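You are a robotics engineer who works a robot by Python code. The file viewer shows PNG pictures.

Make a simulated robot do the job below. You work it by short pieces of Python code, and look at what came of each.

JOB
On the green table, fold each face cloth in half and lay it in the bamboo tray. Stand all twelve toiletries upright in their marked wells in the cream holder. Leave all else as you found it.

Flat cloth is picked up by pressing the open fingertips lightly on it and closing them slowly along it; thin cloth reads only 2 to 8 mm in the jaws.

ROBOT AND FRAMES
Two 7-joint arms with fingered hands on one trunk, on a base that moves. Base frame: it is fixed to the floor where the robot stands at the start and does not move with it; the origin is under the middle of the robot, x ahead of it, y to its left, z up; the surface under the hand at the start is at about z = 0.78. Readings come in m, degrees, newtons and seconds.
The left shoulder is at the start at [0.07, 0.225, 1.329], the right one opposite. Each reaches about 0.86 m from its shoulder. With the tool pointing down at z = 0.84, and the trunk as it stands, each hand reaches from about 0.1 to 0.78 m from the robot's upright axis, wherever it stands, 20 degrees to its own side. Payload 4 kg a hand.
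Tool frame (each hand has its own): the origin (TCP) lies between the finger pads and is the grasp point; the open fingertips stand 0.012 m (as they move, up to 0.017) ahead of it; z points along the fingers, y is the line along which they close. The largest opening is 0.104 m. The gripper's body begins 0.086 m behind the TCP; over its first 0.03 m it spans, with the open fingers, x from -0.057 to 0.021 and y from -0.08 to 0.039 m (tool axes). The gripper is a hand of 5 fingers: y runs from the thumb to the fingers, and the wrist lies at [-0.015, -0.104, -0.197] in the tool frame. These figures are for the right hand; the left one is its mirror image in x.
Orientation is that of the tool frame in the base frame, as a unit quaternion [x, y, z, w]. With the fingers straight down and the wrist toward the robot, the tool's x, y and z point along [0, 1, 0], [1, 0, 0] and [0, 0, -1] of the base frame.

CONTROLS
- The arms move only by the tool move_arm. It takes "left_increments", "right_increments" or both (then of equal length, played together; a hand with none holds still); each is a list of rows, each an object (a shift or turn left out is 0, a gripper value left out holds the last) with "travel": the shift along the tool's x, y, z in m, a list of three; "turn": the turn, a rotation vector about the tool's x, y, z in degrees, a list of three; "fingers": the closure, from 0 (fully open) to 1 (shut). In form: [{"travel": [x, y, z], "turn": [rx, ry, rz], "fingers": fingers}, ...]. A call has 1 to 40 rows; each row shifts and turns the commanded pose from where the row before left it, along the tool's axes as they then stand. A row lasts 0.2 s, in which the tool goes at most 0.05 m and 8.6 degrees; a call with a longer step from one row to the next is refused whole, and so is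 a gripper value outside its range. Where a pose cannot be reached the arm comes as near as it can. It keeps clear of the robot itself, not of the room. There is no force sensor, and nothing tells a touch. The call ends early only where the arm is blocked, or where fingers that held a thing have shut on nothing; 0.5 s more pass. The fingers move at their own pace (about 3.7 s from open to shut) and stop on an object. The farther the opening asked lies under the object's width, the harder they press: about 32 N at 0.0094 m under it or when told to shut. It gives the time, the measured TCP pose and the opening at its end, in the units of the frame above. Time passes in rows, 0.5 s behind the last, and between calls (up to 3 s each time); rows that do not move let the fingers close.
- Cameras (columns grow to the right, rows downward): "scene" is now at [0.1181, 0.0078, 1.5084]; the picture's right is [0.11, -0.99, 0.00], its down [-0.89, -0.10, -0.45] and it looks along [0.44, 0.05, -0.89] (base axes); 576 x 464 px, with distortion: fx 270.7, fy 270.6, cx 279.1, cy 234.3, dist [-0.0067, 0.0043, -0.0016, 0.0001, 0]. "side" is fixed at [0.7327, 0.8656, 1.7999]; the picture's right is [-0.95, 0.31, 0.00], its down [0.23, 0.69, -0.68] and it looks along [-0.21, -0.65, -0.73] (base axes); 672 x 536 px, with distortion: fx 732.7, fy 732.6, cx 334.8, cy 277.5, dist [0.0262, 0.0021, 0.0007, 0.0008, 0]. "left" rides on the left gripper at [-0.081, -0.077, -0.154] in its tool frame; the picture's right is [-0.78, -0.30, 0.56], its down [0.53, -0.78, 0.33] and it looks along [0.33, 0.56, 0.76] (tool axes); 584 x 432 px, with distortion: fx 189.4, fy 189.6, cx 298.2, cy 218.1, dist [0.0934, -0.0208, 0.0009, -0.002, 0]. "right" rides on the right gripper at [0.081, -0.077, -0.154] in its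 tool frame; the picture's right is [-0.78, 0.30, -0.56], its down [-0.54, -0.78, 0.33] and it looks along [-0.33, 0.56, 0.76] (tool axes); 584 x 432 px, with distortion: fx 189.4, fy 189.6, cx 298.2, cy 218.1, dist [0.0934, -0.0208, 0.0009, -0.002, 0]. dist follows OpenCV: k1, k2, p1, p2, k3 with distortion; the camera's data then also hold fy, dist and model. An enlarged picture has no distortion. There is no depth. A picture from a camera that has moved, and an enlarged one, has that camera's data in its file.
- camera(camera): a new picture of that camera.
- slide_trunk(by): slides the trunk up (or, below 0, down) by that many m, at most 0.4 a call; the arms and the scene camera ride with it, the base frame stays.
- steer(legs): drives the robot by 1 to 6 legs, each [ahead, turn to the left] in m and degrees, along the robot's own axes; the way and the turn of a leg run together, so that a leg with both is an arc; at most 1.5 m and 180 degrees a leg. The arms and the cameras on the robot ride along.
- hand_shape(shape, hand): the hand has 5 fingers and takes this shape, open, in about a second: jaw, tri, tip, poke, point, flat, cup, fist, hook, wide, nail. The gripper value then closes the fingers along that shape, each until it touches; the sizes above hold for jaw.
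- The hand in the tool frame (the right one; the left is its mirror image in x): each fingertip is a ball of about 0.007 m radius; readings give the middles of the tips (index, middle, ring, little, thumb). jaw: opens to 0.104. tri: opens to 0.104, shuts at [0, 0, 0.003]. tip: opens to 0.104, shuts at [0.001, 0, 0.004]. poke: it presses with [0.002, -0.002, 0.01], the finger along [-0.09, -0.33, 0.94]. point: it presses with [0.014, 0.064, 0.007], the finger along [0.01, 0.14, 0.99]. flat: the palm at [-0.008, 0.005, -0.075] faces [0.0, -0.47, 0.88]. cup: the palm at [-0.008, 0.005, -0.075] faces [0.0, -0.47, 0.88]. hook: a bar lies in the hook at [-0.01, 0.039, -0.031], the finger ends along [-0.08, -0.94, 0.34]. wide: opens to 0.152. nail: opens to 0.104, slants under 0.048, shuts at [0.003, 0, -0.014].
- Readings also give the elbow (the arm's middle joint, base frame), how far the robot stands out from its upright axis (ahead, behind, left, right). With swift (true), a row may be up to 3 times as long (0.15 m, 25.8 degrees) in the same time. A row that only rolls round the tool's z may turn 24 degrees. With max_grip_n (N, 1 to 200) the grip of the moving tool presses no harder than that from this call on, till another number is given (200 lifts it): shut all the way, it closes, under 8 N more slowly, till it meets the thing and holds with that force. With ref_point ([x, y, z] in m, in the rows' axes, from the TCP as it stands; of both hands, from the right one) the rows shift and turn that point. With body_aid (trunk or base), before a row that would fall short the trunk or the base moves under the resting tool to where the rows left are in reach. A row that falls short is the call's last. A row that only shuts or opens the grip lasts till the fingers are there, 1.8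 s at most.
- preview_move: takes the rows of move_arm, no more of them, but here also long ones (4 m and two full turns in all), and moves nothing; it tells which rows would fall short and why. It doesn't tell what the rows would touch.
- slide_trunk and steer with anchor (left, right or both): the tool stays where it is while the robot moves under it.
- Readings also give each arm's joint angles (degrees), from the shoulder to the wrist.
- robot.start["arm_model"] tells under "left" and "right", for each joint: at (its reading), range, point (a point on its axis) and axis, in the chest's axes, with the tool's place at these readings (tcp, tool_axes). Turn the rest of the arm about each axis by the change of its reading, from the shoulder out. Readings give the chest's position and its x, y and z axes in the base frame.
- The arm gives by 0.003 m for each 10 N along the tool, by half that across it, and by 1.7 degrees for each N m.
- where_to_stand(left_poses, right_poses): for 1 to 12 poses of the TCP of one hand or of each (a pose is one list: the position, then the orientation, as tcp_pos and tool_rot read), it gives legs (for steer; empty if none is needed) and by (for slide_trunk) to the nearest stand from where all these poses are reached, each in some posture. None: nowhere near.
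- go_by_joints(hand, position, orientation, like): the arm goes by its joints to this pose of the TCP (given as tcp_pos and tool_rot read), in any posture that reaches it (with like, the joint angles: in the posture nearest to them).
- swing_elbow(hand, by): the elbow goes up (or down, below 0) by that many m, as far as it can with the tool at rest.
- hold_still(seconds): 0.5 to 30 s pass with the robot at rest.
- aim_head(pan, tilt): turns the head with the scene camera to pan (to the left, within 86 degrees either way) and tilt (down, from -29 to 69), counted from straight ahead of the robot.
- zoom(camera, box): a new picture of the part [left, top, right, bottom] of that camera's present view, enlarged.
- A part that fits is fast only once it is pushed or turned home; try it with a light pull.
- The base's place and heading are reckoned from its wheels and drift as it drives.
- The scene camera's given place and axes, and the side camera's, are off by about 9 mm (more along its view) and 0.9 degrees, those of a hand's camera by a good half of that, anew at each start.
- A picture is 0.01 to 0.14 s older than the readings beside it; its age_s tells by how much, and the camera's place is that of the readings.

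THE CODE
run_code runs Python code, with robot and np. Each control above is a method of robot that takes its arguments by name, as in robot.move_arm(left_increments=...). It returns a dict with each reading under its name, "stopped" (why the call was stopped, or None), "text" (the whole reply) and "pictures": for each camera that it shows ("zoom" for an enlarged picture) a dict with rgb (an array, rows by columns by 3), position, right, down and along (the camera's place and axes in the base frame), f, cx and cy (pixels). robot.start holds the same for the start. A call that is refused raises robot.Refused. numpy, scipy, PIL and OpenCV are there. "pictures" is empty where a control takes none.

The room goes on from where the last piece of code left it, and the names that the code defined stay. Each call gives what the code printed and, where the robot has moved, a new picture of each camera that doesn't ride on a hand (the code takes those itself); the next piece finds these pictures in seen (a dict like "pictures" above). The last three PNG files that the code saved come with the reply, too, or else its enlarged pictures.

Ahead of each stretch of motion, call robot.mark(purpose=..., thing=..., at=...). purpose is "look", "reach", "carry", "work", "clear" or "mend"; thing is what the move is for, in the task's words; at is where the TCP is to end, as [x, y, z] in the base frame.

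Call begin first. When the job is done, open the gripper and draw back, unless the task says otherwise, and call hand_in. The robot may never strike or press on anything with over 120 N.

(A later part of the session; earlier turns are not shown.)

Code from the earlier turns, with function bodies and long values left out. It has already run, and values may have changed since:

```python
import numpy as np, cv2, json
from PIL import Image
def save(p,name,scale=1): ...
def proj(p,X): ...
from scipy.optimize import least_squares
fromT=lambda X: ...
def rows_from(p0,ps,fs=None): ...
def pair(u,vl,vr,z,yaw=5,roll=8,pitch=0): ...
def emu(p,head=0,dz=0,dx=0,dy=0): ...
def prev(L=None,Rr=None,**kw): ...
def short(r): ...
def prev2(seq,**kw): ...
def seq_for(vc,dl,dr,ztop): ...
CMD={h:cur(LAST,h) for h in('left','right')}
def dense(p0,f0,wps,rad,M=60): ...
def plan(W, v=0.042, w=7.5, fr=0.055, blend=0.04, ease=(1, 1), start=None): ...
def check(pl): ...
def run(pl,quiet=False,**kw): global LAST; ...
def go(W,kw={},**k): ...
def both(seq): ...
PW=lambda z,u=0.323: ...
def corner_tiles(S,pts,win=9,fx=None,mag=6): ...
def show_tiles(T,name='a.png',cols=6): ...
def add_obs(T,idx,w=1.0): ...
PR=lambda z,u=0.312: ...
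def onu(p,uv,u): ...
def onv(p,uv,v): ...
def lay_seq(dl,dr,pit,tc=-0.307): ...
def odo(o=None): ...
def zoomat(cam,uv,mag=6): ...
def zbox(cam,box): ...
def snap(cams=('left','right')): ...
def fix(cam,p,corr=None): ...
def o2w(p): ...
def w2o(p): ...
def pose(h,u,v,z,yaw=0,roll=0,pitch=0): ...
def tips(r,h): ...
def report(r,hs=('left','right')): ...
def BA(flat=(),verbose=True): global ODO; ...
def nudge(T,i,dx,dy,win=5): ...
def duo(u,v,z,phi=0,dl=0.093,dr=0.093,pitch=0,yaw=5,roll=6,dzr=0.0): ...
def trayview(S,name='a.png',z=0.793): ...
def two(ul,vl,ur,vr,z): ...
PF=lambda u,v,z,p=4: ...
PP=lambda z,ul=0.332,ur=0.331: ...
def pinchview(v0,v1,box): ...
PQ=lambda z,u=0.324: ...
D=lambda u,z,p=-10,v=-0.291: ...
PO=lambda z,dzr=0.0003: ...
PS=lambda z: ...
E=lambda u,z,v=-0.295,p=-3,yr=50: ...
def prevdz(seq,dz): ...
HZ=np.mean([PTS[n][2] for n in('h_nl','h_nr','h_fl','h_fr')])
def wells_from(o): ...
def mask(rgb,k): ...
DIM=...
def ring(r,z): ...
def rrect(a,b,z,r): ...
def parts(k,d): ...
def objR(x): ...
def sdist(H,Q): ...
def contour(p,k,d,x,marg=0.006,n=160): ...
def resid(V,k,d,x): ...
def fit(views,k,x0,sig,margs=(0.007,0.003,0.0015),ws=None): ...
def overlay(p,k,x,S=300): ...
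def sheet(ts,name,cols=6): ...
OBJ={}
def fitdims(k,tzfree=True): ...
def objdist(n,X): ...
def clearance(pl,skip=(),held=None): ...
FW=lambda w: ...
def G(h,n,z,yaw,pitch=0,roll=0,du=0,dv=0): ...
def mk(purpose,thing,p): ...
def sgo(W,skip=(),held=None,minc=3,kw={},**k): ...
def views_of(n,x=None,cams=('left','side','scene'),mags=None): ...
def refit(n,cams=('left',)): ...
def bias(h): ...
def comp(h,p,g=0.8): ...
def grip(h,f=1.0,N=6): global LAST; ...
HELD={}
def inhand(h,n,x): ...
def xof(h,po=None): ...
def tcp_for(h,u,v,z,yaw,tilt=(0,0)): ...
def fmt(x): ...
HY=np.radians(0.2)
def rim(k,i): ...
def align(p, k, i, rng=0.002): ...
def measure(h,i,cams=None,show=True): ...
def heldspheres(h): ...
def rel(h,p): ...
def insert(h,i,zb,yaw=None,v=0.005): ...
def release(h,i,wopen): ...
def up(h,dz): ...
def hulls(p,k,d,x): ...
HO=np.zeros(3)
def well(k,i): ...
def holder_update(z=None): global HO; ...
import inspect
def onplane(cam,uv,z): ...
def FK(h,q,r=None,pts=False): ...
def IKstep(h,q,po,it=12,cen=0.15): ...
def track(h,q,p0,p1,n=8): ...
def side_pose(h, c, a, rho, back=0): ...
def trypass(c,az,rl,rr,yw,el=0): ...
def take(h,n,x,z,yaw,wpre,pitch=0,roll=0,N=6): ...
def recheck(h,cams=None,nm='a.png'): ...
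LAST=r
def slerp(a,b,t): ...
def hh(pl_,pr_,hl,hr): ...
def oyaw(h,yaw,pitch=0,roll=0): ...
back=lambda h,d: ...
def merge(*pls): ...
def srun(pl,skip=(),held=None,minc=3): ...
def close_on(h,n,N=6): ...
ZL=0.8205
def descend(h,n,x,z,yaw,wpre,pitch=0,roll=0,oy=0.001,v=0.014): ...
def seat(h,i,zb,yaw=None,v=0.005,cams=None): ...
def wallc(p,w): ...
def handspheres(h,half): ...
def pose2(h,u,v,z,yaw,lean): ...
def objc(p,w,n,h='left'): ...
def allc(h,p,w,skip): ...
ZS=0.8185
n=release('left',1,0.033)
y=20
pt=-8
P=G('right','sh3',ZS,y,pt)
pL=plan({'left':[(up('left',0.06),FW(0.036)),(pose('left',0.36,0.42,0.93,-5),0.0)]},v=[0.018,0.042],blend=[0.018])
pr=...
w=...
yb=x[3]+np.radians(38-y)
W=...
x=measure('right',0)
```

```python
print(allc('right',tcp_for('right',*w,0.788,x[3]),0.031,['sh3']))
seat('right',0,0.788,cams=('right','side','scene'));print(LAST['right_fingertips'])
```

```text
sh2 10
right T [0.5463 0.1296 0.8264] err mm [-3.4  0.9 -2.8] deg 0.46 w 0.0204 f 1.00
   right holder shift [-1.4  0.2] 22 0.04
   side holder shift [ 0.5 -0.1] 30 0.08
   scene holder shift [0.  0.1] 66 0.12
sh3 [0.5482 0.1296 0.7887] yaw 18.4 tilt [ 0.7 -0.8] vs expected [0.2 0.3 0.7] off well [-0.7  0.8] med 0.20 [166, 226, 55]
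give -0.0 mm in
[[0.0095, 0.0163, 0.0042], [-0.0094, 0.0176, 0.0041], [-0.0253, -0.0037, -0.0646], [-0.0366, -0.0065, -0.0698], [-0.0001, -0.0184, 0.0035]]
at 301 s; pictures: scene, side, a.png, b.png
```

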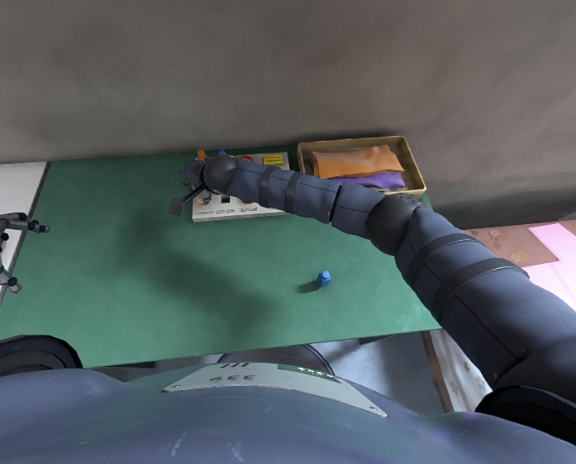

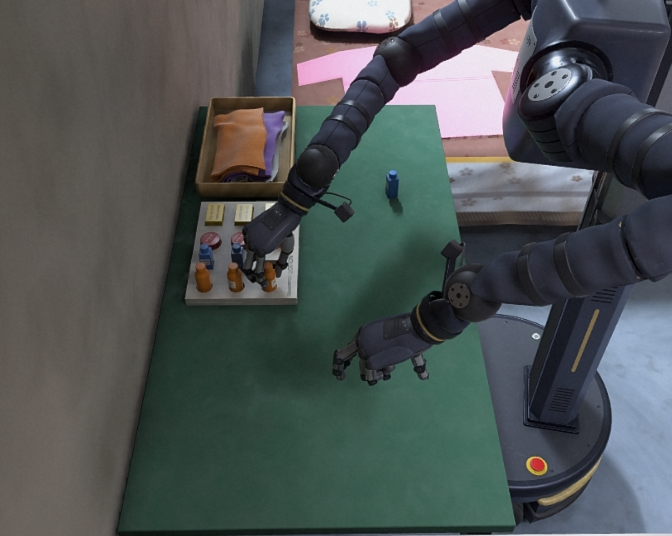

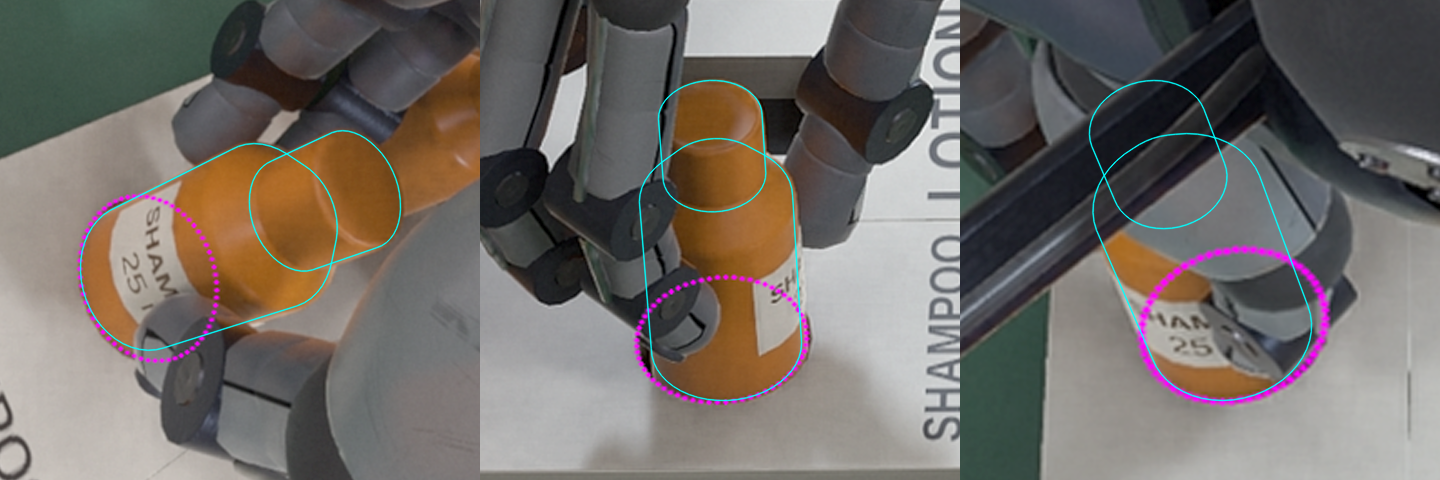

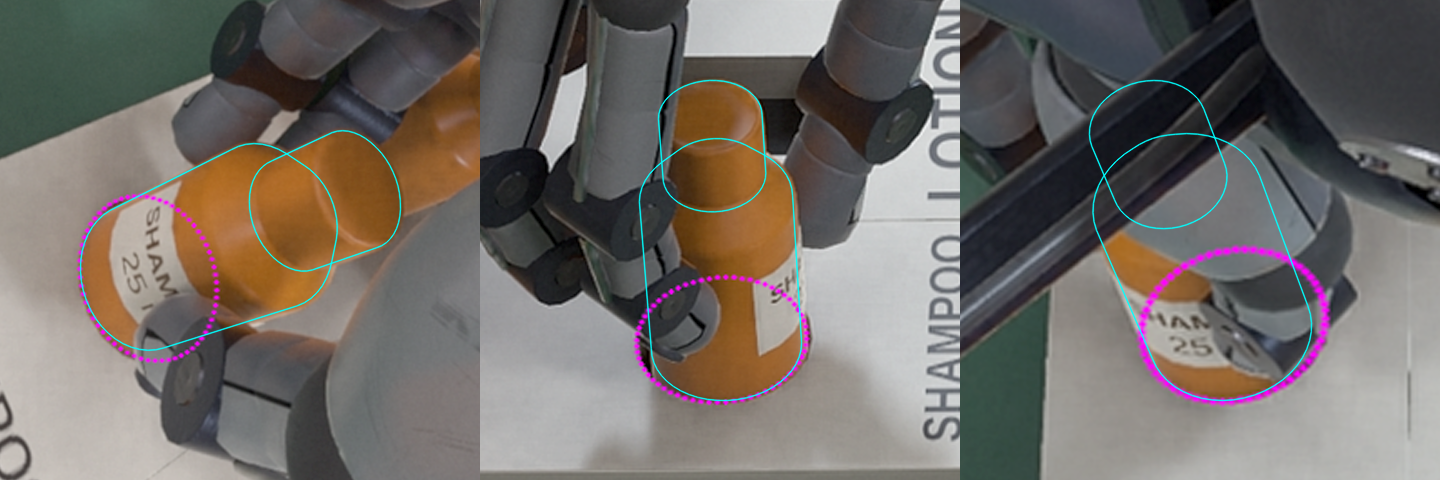

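```python
y=np.degrees(OBJ['lo3'][3]);pt=-5
print(short(robot.preview_move(right_increments=rows_from(CMD['right'],[up('right',0.06),G('right','lo3',0.885,y,pt),G('right','lo3',ZL,y,pt)]))))
n=release('right',0,0.033)
mk('reach','lotion',G('right','lo3',ZL,y,pt))
W={'right':[(up('right',0.058),FW(0.036)),(G('right','lo3',0.886,y,pt,du=0.014,dv=0.016),FW(0.042)),(G('right','lo3',0.858,y,pt,du=0.0015),FW(0.042))]}
sgo(W,skip=[n],v=[0.018,0.044,0.022],blend=[0.018,0.02]); x=refit('lo3',('right',)); holder_update()
save(zbox('side',[175,180,315,310]),'c.png',1.2)
```

```text
right hand would fall short: row 2 (row 2: joint 4 at its end (1 is at the shoulder); short by 0.011 m and 1.0 degrees; another posture of the arm reaches the last pose; )
right T [0.5464 0.1299 0.8262] err mm [-3.3  1.2 -3. ] deg 0.58 w 0.0324 f 0.68
[[0.0093, 0.0227, 0.0034], [-0.0086, 0.024, 0.0042]] [0.0005, -0.0252, 0.0037]
rows 14 clear {'sh2': 12.3, 'lo3': 12.8}
right T [ 0.3013 -0.151   0.8564] err mm [-1.9 -1.1 -1.6] deg 0.65 w 0.0404 f 0.60
lo3 shift mm [-0.5 -0.7] yaw -0.4 med 0.15 [201]
holder [-0.6  0.7] deg -0.06 0
at 306 s; pictures: scene, side, a.png, c.png
```

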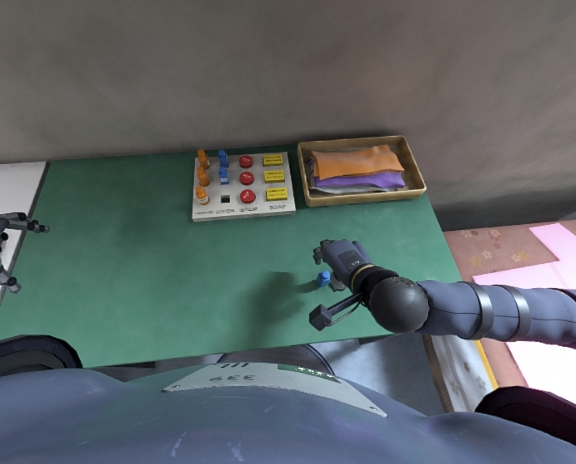

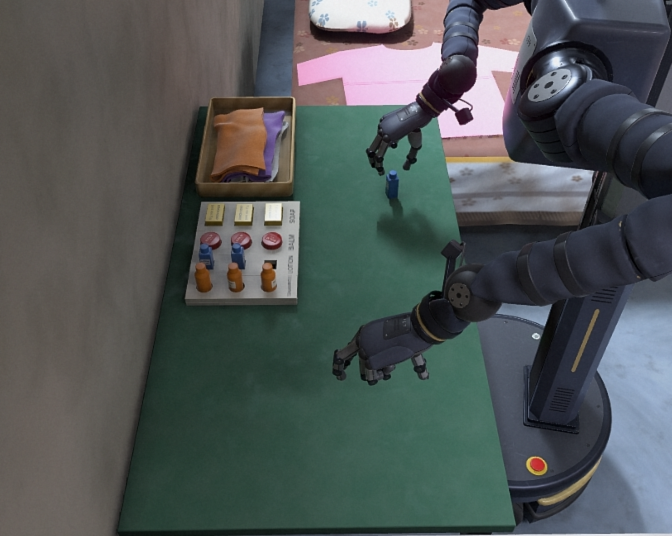

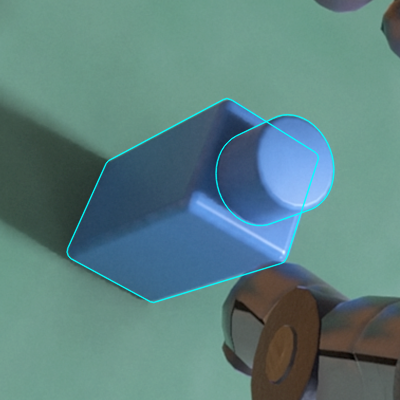

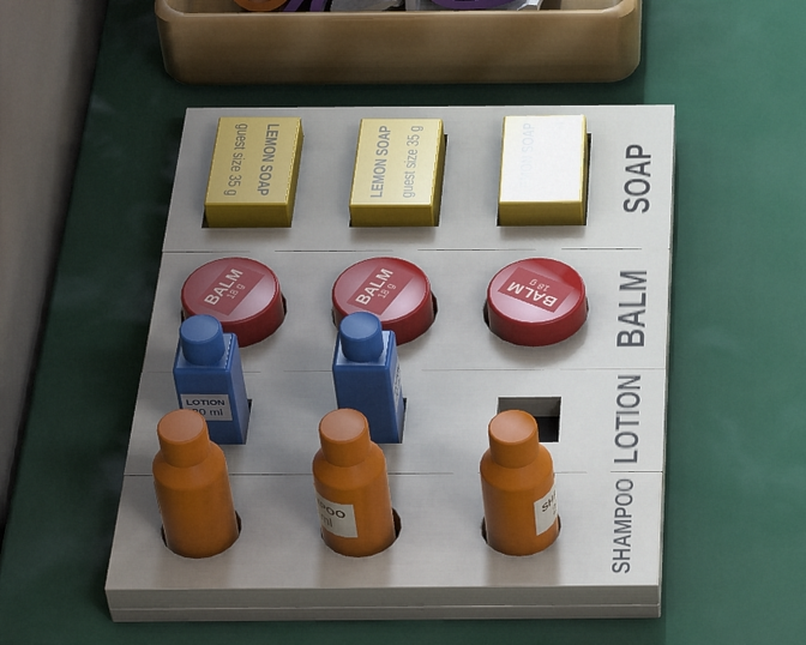

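```python
y=np.degrees(x[3])
descend('right','lo3',x,ZL,y,0.032,pitch=pt,oy=0.001)
x=close_on('right','lo3');Image.open('a.png').save('b.png')
assert 0.015<LAST['right_gripper_width']<0.023 and np.hypot(x[4],x[5])<0.08
w=well('lo',0);yb=HY+HO[2]
mk('carry','lotion',tcp_for('right',*w,0.7878,yb))
W={'right':[(tcp_for('right',x[0]+0.014,x[1]+0.008,0.818,x[3]),None),(tcp_for('right',w[0]-0.012,w[1]-0.008,0.832,yb),None),(tcp_for('right',w[0]+0.002,w[1]-0.0006,0.8075,yb),None)]}
sgo(W,skip=['lo3'],held=heldspheres('right'),v=[0.018,0.042,0.012],blend=[0.022,0.015]); x=measure('right',0,('right',));print(HELD['right'][1])
save(zbox('side',[254,238,286,274]),'c.png',1.2)
```

```text
rows 4 clear {}
right T [ 0.3022 -0.1507  0.8202] err mm [-1.5 -1.1 -1.7] deg 0.50 w 0.032 f 0.69
right T [ 0.3021 -0.1506  0.8205] err mm [-1.6 -1.  -1.4] deg 0.50 w 0.0184 f 1.00
[[0.0089, 0.0154, 0.0043], [-0.0082, 0.0141, 0.0046]] [0.0015, -0.0179, 0.0028]
lo3 [ 0.3014 -0.1508  0.7797] yaw 9.9 tilt [ 0.  -0.4] shift [ 0.2 -0.1 -0.6] med 0.16 [175]
[-0.0001 -0.0041  0.0406]
rows 13 clear {}
right T [0.5493 0.0726 0.8453] err mm [-2.6  0.5 -3. ] deg 0.51 w 0.0184 f 1.00
   right holder shift [-0.1  0. ] 66 0.09
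lo3 [0.5504 0.0738 0.8025] yaw 4.7 tilt [ 1.9 -0.5] vs expected [ 2.3  1.3 -2. ] off well [1.6 1.2] med 0.16 [196]
[ 0.00102968 -0.00188865  0.042744  ]
at 312 s; pictures: scene, side, b.png, a.png, c.png
```

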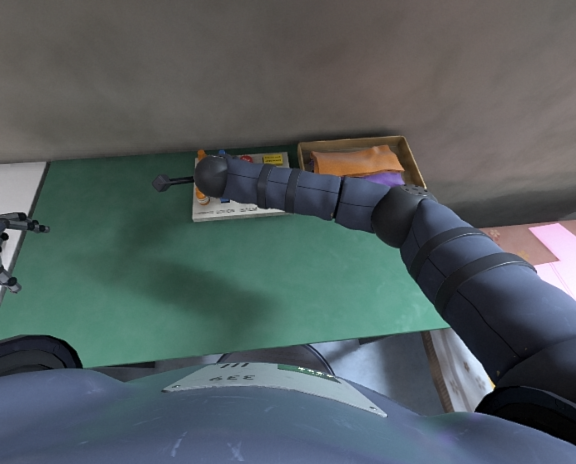

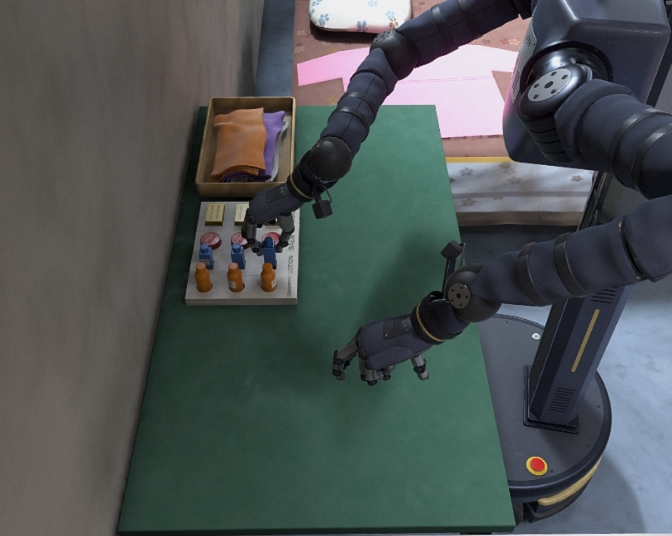

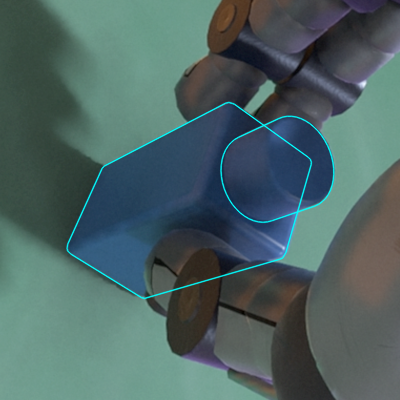

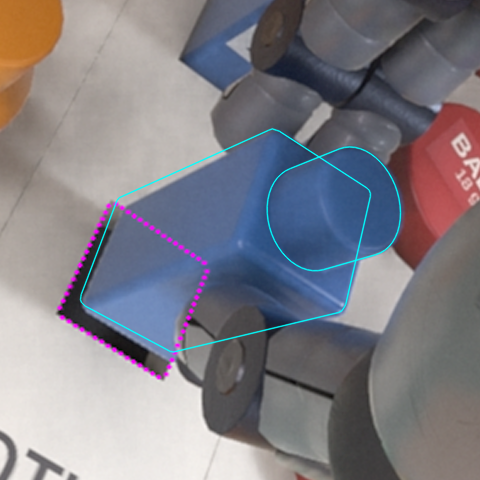

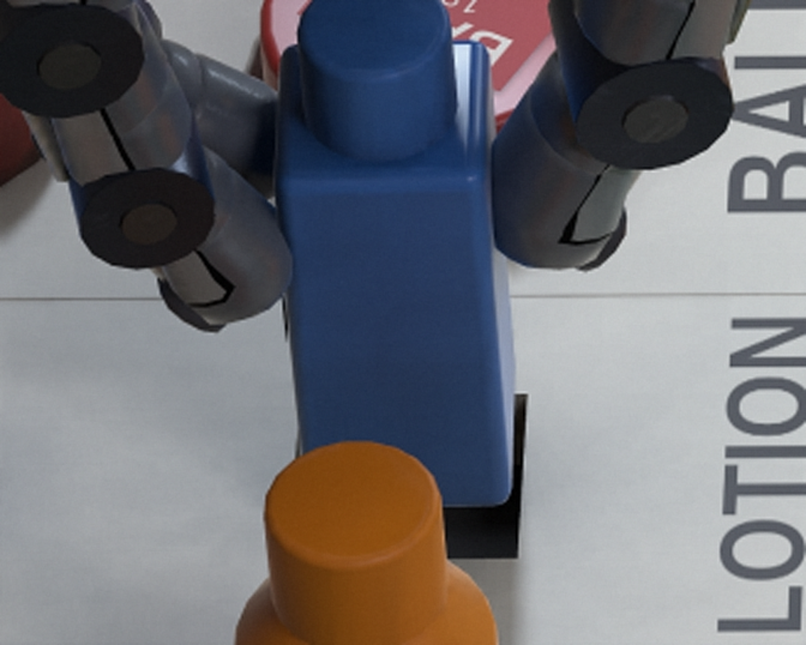

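```python
x0=xof('right');Z=views_of('lo3',x0,('right','side'),mags=1.5)
PV={}
for c,nm in(('right','a.png'),('side','b.png')):
    p=fix(c,Z[c]);PV[c]=p;im=cv2.resize(p['rgb'].astype(np.uint8),None,fx=2,fy=2,interpolation=cv2.INTER_CUBIC)
    for gx in range(0,im.shape[1],100): cv2.line(im,(gx,0),(gx,8),(255,255,0),1);cv2.putText(im,str(gx),(gx+2,20),0,0.4,(255,255,0))
    for gy in range(0,im.shape[0],100): cv2.line(im,(0,gy),(8,gy),(255,255,0),1);cv2.putText(im,str(gy),(10,gy+4),0,0.4,(255,255,0))
    Image.fromarray(im).save(nm)
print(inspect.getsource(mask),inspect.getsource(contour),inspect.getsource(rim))
```

```text
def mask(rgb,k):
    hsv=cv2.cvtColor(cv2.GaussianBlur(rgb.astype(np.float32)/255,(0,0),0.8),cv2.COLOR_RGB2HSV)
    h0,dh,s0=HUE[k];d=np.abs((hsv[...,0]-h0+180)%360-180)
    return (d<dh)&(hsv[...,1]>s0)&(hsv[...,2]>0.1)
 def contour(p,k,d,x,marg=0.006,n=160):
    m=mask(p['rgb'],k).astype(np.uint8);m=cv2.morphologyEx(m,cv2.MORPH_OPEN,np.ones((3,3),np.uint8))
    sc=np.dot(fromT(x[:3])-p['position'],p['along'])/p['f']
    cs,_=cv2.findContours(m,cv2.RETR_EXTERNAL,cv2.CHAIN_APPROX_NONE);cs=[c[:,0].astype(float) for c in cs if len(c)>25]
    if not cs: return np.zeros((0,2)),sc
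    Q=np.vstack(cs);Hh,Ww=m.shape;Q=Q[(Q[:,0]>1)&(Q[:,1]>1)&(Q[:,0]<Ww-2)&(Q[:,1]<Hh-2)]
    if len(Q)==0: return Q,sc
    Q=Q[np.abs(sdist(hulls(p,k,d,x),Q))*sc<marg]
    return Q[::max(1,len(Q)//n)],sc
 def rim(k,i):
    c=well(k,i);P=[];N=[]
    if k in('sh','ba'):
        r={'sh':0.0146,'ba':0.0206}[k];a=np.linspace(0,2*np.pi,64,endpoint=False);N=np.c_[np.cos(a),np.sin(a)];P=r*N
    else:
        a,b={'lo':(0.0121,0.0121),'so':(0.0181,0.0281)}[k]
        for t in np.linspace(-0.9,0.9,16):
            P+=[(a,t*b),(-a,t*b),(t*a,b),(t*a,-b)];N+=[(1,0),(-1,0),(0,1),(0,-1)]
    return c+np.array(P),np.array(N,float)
at 312 s; pictures: a.png, b.png
```

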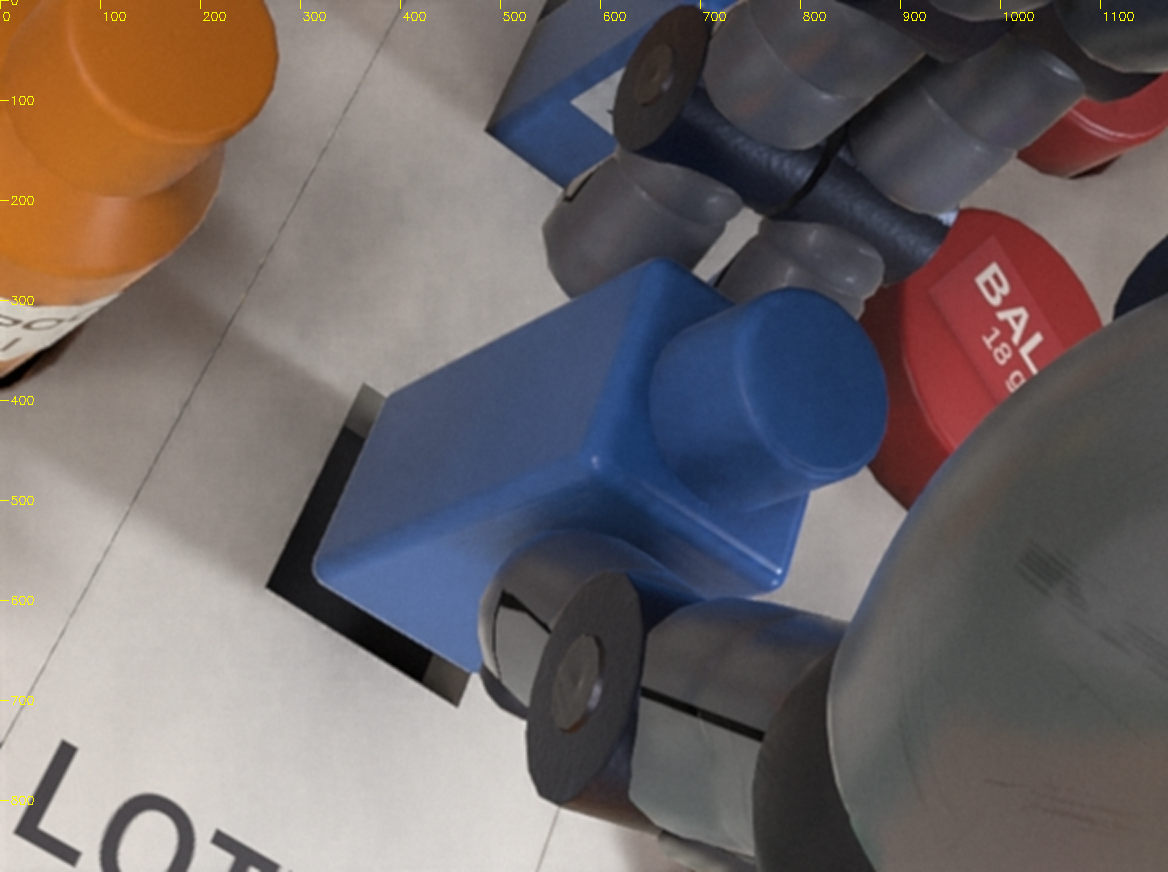

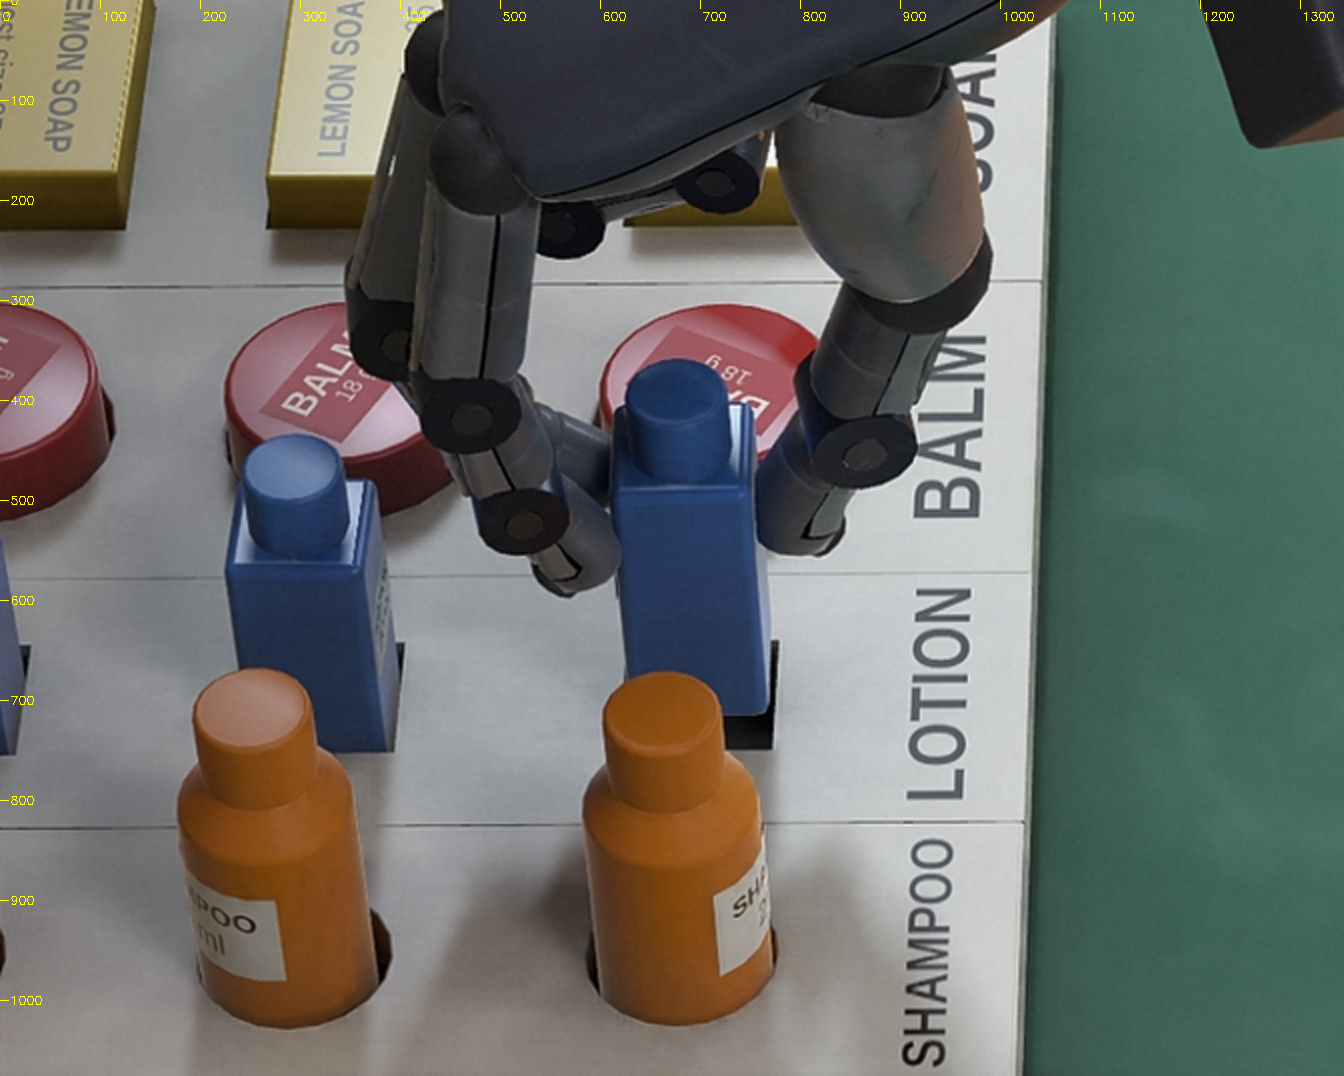

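```python
pts={'right':[(390,395),(450,363),(520,327),(570,300),(640,265),(660,258),(690,272),(720,295),(790,288),(840,302),(880,360),(887,410),(870,462),(830,485),(805,510),(790,565),(775,590),(365,445),(340,500),(318,552),(316,575),(350,600),(400,630),(460,667)],
'side':[(675,359),(640,368),(715,372),(727,395),(752,408),(756,450),(763,560),(771,630),(769,690),(765,712),(740,715),(720,715),(625,650),(621,590),(611,480),(613,420)]}
cr={'right':[((363,382),(1,1)),((267,586),(-1,1)),((459,707),(-1,-1))],'side':[((779,640),(-1,-1)),((773,748),(-1,1))]}
VV={}
for c in pts:
    p=dict(PV[c]);sh=[]
    for uv,s in cr[c]:
        a=least_squares(lambda a:proj(p,fromT([a[0],a[1],HZ]))[0]-(np.array(uv)-0.5)/2,w).x;sh.append(a-(w+0.0121*np.array(s)))
    print(c,np.round(np.array(sh)*1000,1).tolist());p['position']=p['position']-fromT([*np.mean(sh,0),0]);VV[c]=p
def res(xx,cs):
    o=[]
    for c in cs:
        p=VV[c];sc=np.dot(fromT(xx[:3])-p['position'],p['along'])/p['f']
        o.append(sdist(hulls(p,'lo',DIM['lo'],xx),(np.array(pts[c])-0.5)/2)*sc*1000)
    return np.concatenate(o)
xi=np.r_[w,0.8045,0,0,0]
for cs in(['right'],['side'],['right','side']):
    s=least_squares(lambda xx:np.r_[res(xx,cs)/0.25,(xx[2]-0.8042)/0.001,xx[3:]/0.06],xi,x_scale=[1e-3]*3+[.03]*3)
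    print(cs,fmt(s.x),'off',np.round((s.x[:2]-w)*1000,1),'rms %.2f'%res(s.x,cs).std())
xm=s.x;sheet([overlay(VV[c],'lo',xm,560) for c in VV],'a.png',2)
```

```text
right [[-0.0, 0.0], [0.0, -0.1], [-0.1, -0.2]]
side [[-0.1, 0.0], [-0.2, -0.2]]
['right'] [0.5487 0.0727 0.8038] yaw 0.9 tilt [0.4 0.5] off [-0.2  0.1] rms 0.10
['side'] [0.5483 0.072  0.804 ] yaw 2.2 tilt [-0.4  0.2] off [-0.5 -0.7] rms 0.17
['right', 'side'] [0.5483 0.0729 0.8047] yaw 1.8 tilt [-0.1  0.2] off [-0.6  0.3] rms 0.15
at 312 s; pictures: a.png
```

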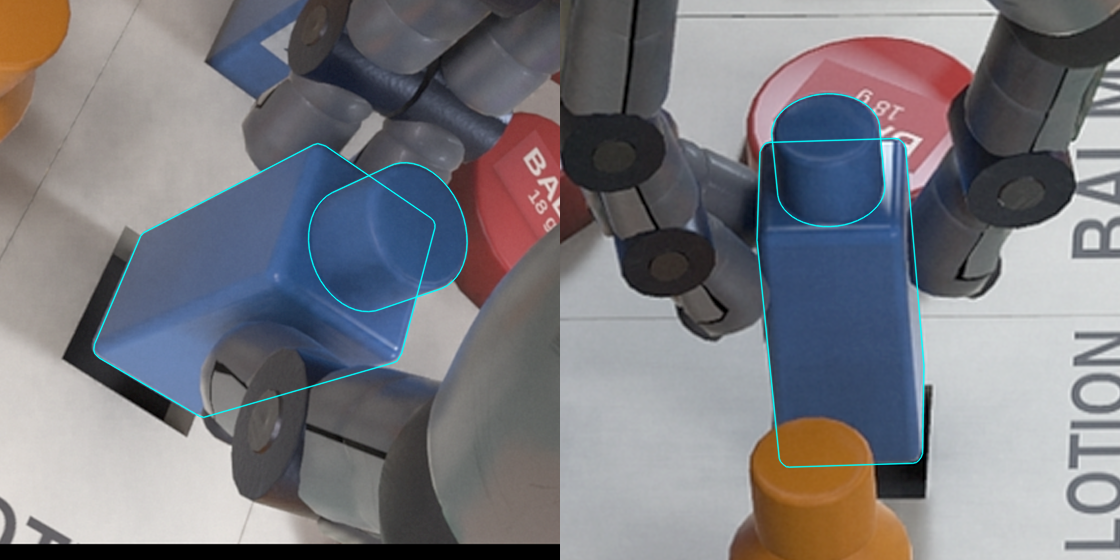

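```python
x=np.r_[w+[-0.0007,0.0002],0.8043,np.radians([1.3,0,0.3])];inhand('right','lo3',x)
print(allc('right',tcp_for('right',*w,0.788,yb),0.031,['lo3']))
b0=bias('right')[2];r=insert('right',0,0.788,yb);print('give',(bias('right')[2]-b0)*1000,r['right_fingertips'])
save(zbox('side',[246,232,294,284]),'c.png',1.2)
save(views_of('lo3',xof('right'),('right',),mags=1.6)['right'],'a.png',1.5)
```

```text
lo2 10
right T [0.5491 0.0725 0.829 ] err mm [-3.2  0.6 -3. ] deg 0.28 w 0.0184 f 1.00
give -0.005391824774103604 [[0.0089, 0.0154, 0.0043], [-0.0082, 0.0141, 0.0046], [-0.0247, -0.0039, -0.0657], [-0.0372, -0.0059, -0.0703], [0.0015, -0.0179, 0.0028]]
at 313 s; pictures: scene, side, c.png, a.png
```

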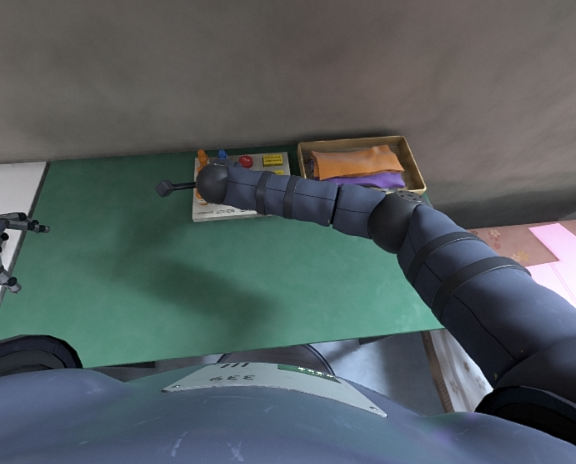

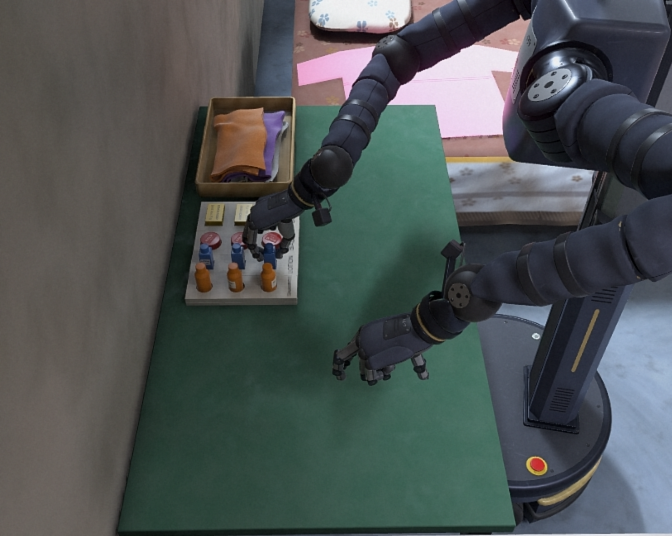

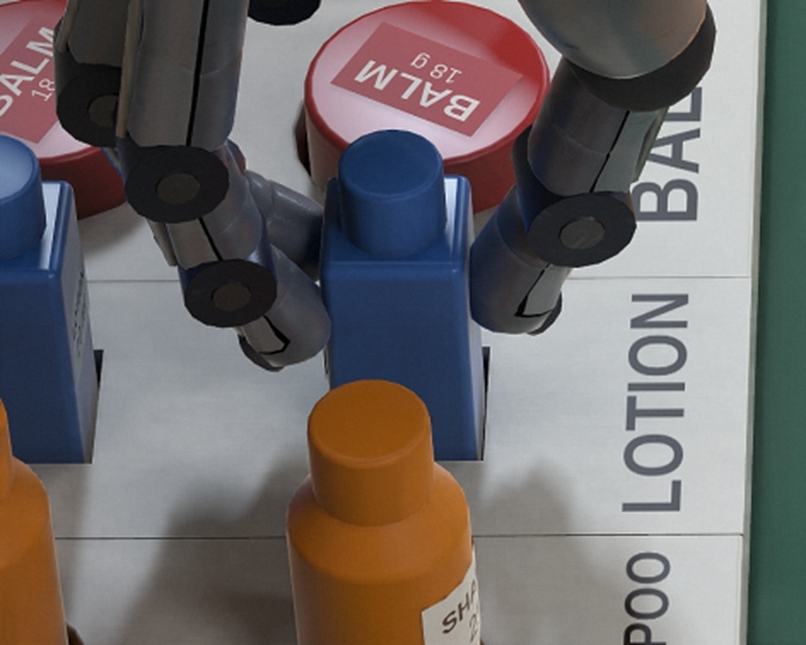

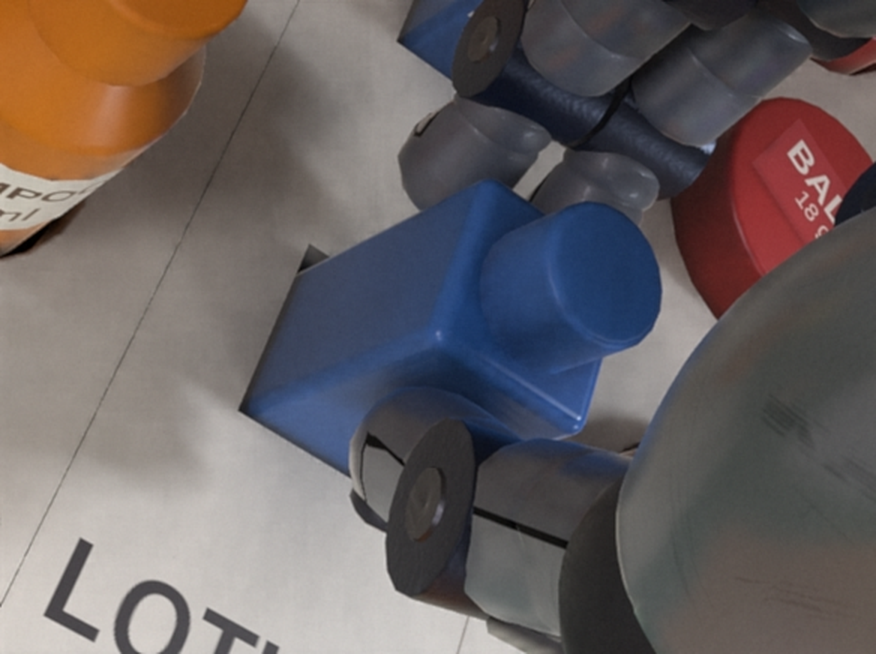

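```python
n=release('right',0,0.032)
PK=pose('right',0.37,-0.22,0.93,10);mk('clear','lotion',PK)
W={'right':[(up('right',0.06),FW(0.036)),(PK,0.0)]}
sgo(W,skip=[n],v=[0.018,0.042],blend=[0.018])
save(zbox('side',[175,180,315,315]),'a.png',1.4);save(zbox('scene',[180,135,305,230]),'b.png',1.6);save(zbox('scene',[290,120,440,220]),'c.png',1.6)
```

```text
right T [0.5493 0.0726 0.8291] err mm [-3.   0.7 -2.9] deg 0.28 w 0.0324 f 0.69
[[0.0088, 0.0228, 0.0037], [-0.009, 0.0227, 0.0043]] [-0.0003, -0.0239, 0.0033]
rows 16 clear {'lo2': 11.4}
right T [ 0.3689 -0.2195  0.9284] err mm [-1.1  0.5 -1.6] deg 0.25 w 0.1024 f 0.00
at 318 s; pictures: scene, side, a.png, b.png, c.png
```

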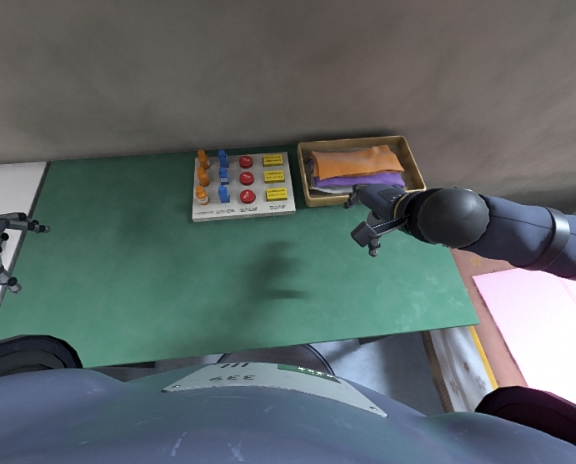

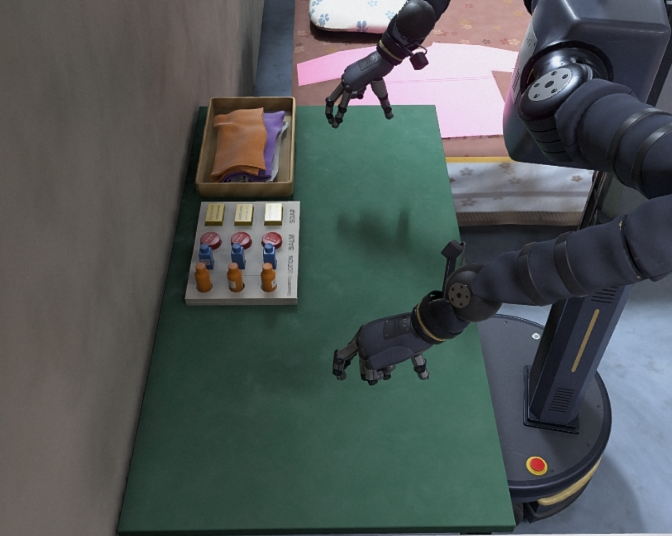

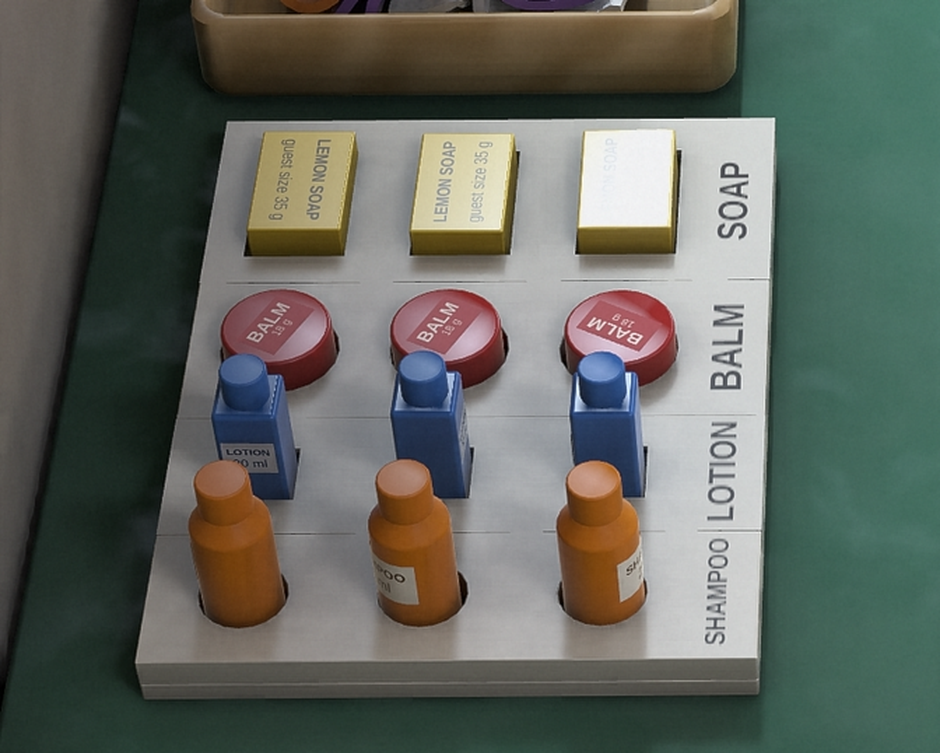

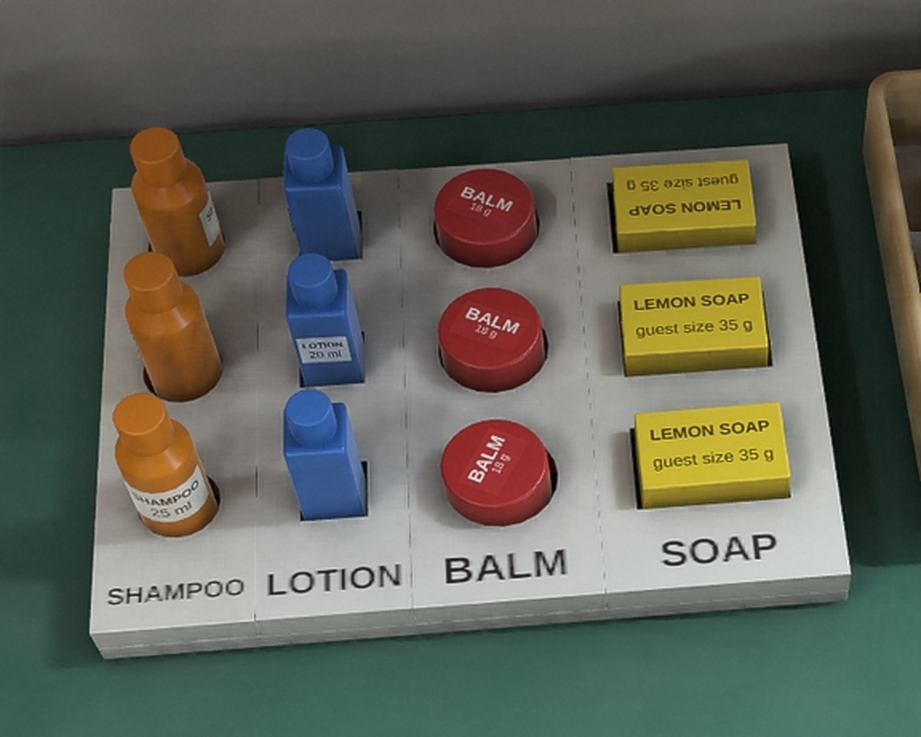

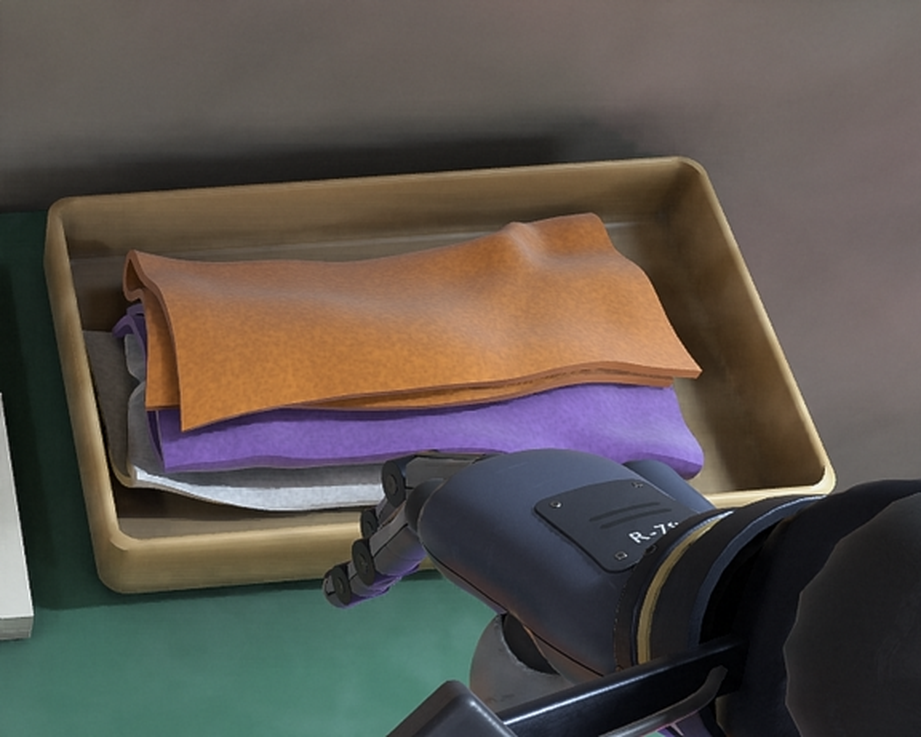

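```python
save(zbox('side',[180,85,320,205]),'a.png',1.4)
save(robot.camera(camera='right')['pictures']['right'],'b.png',1.6)
```

```text
at 318 s; pictures: a.png, b.png
```

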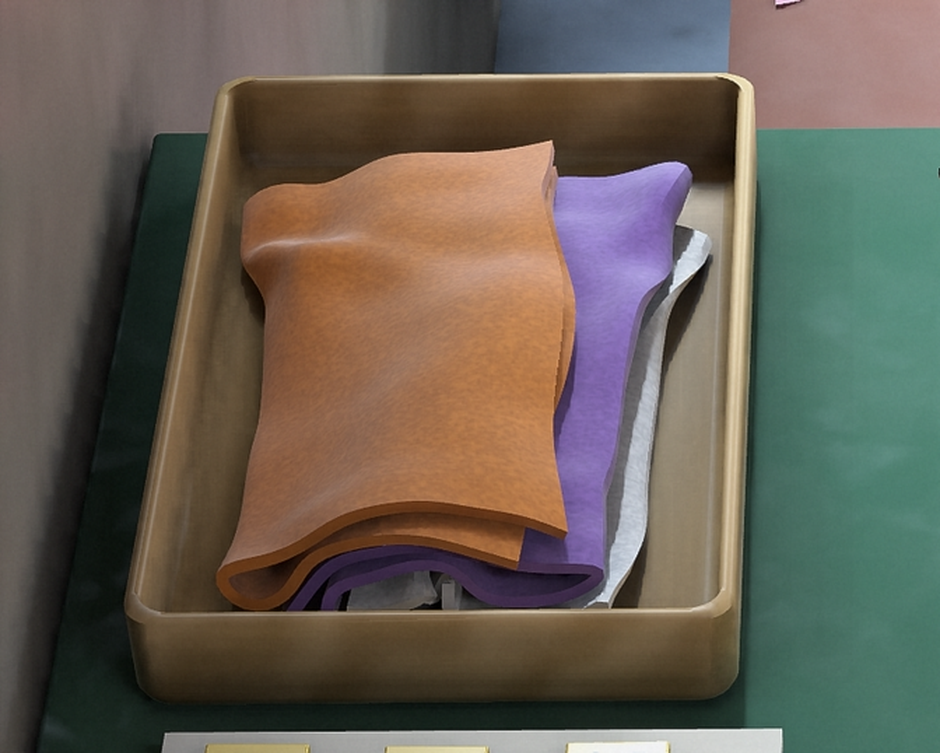

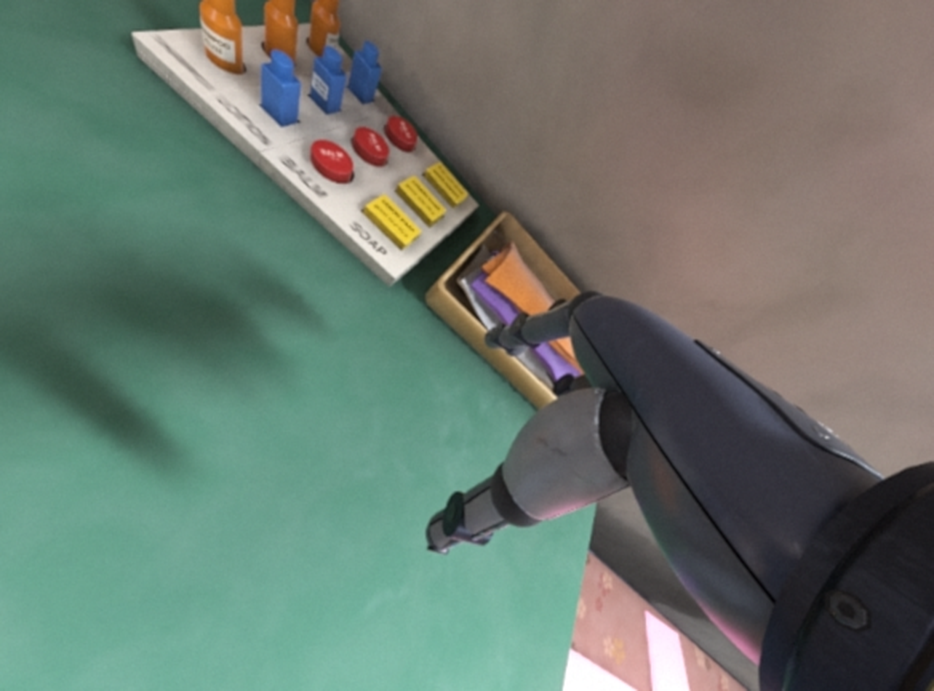

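Request:
hand_in()

```text
Handed in.
```

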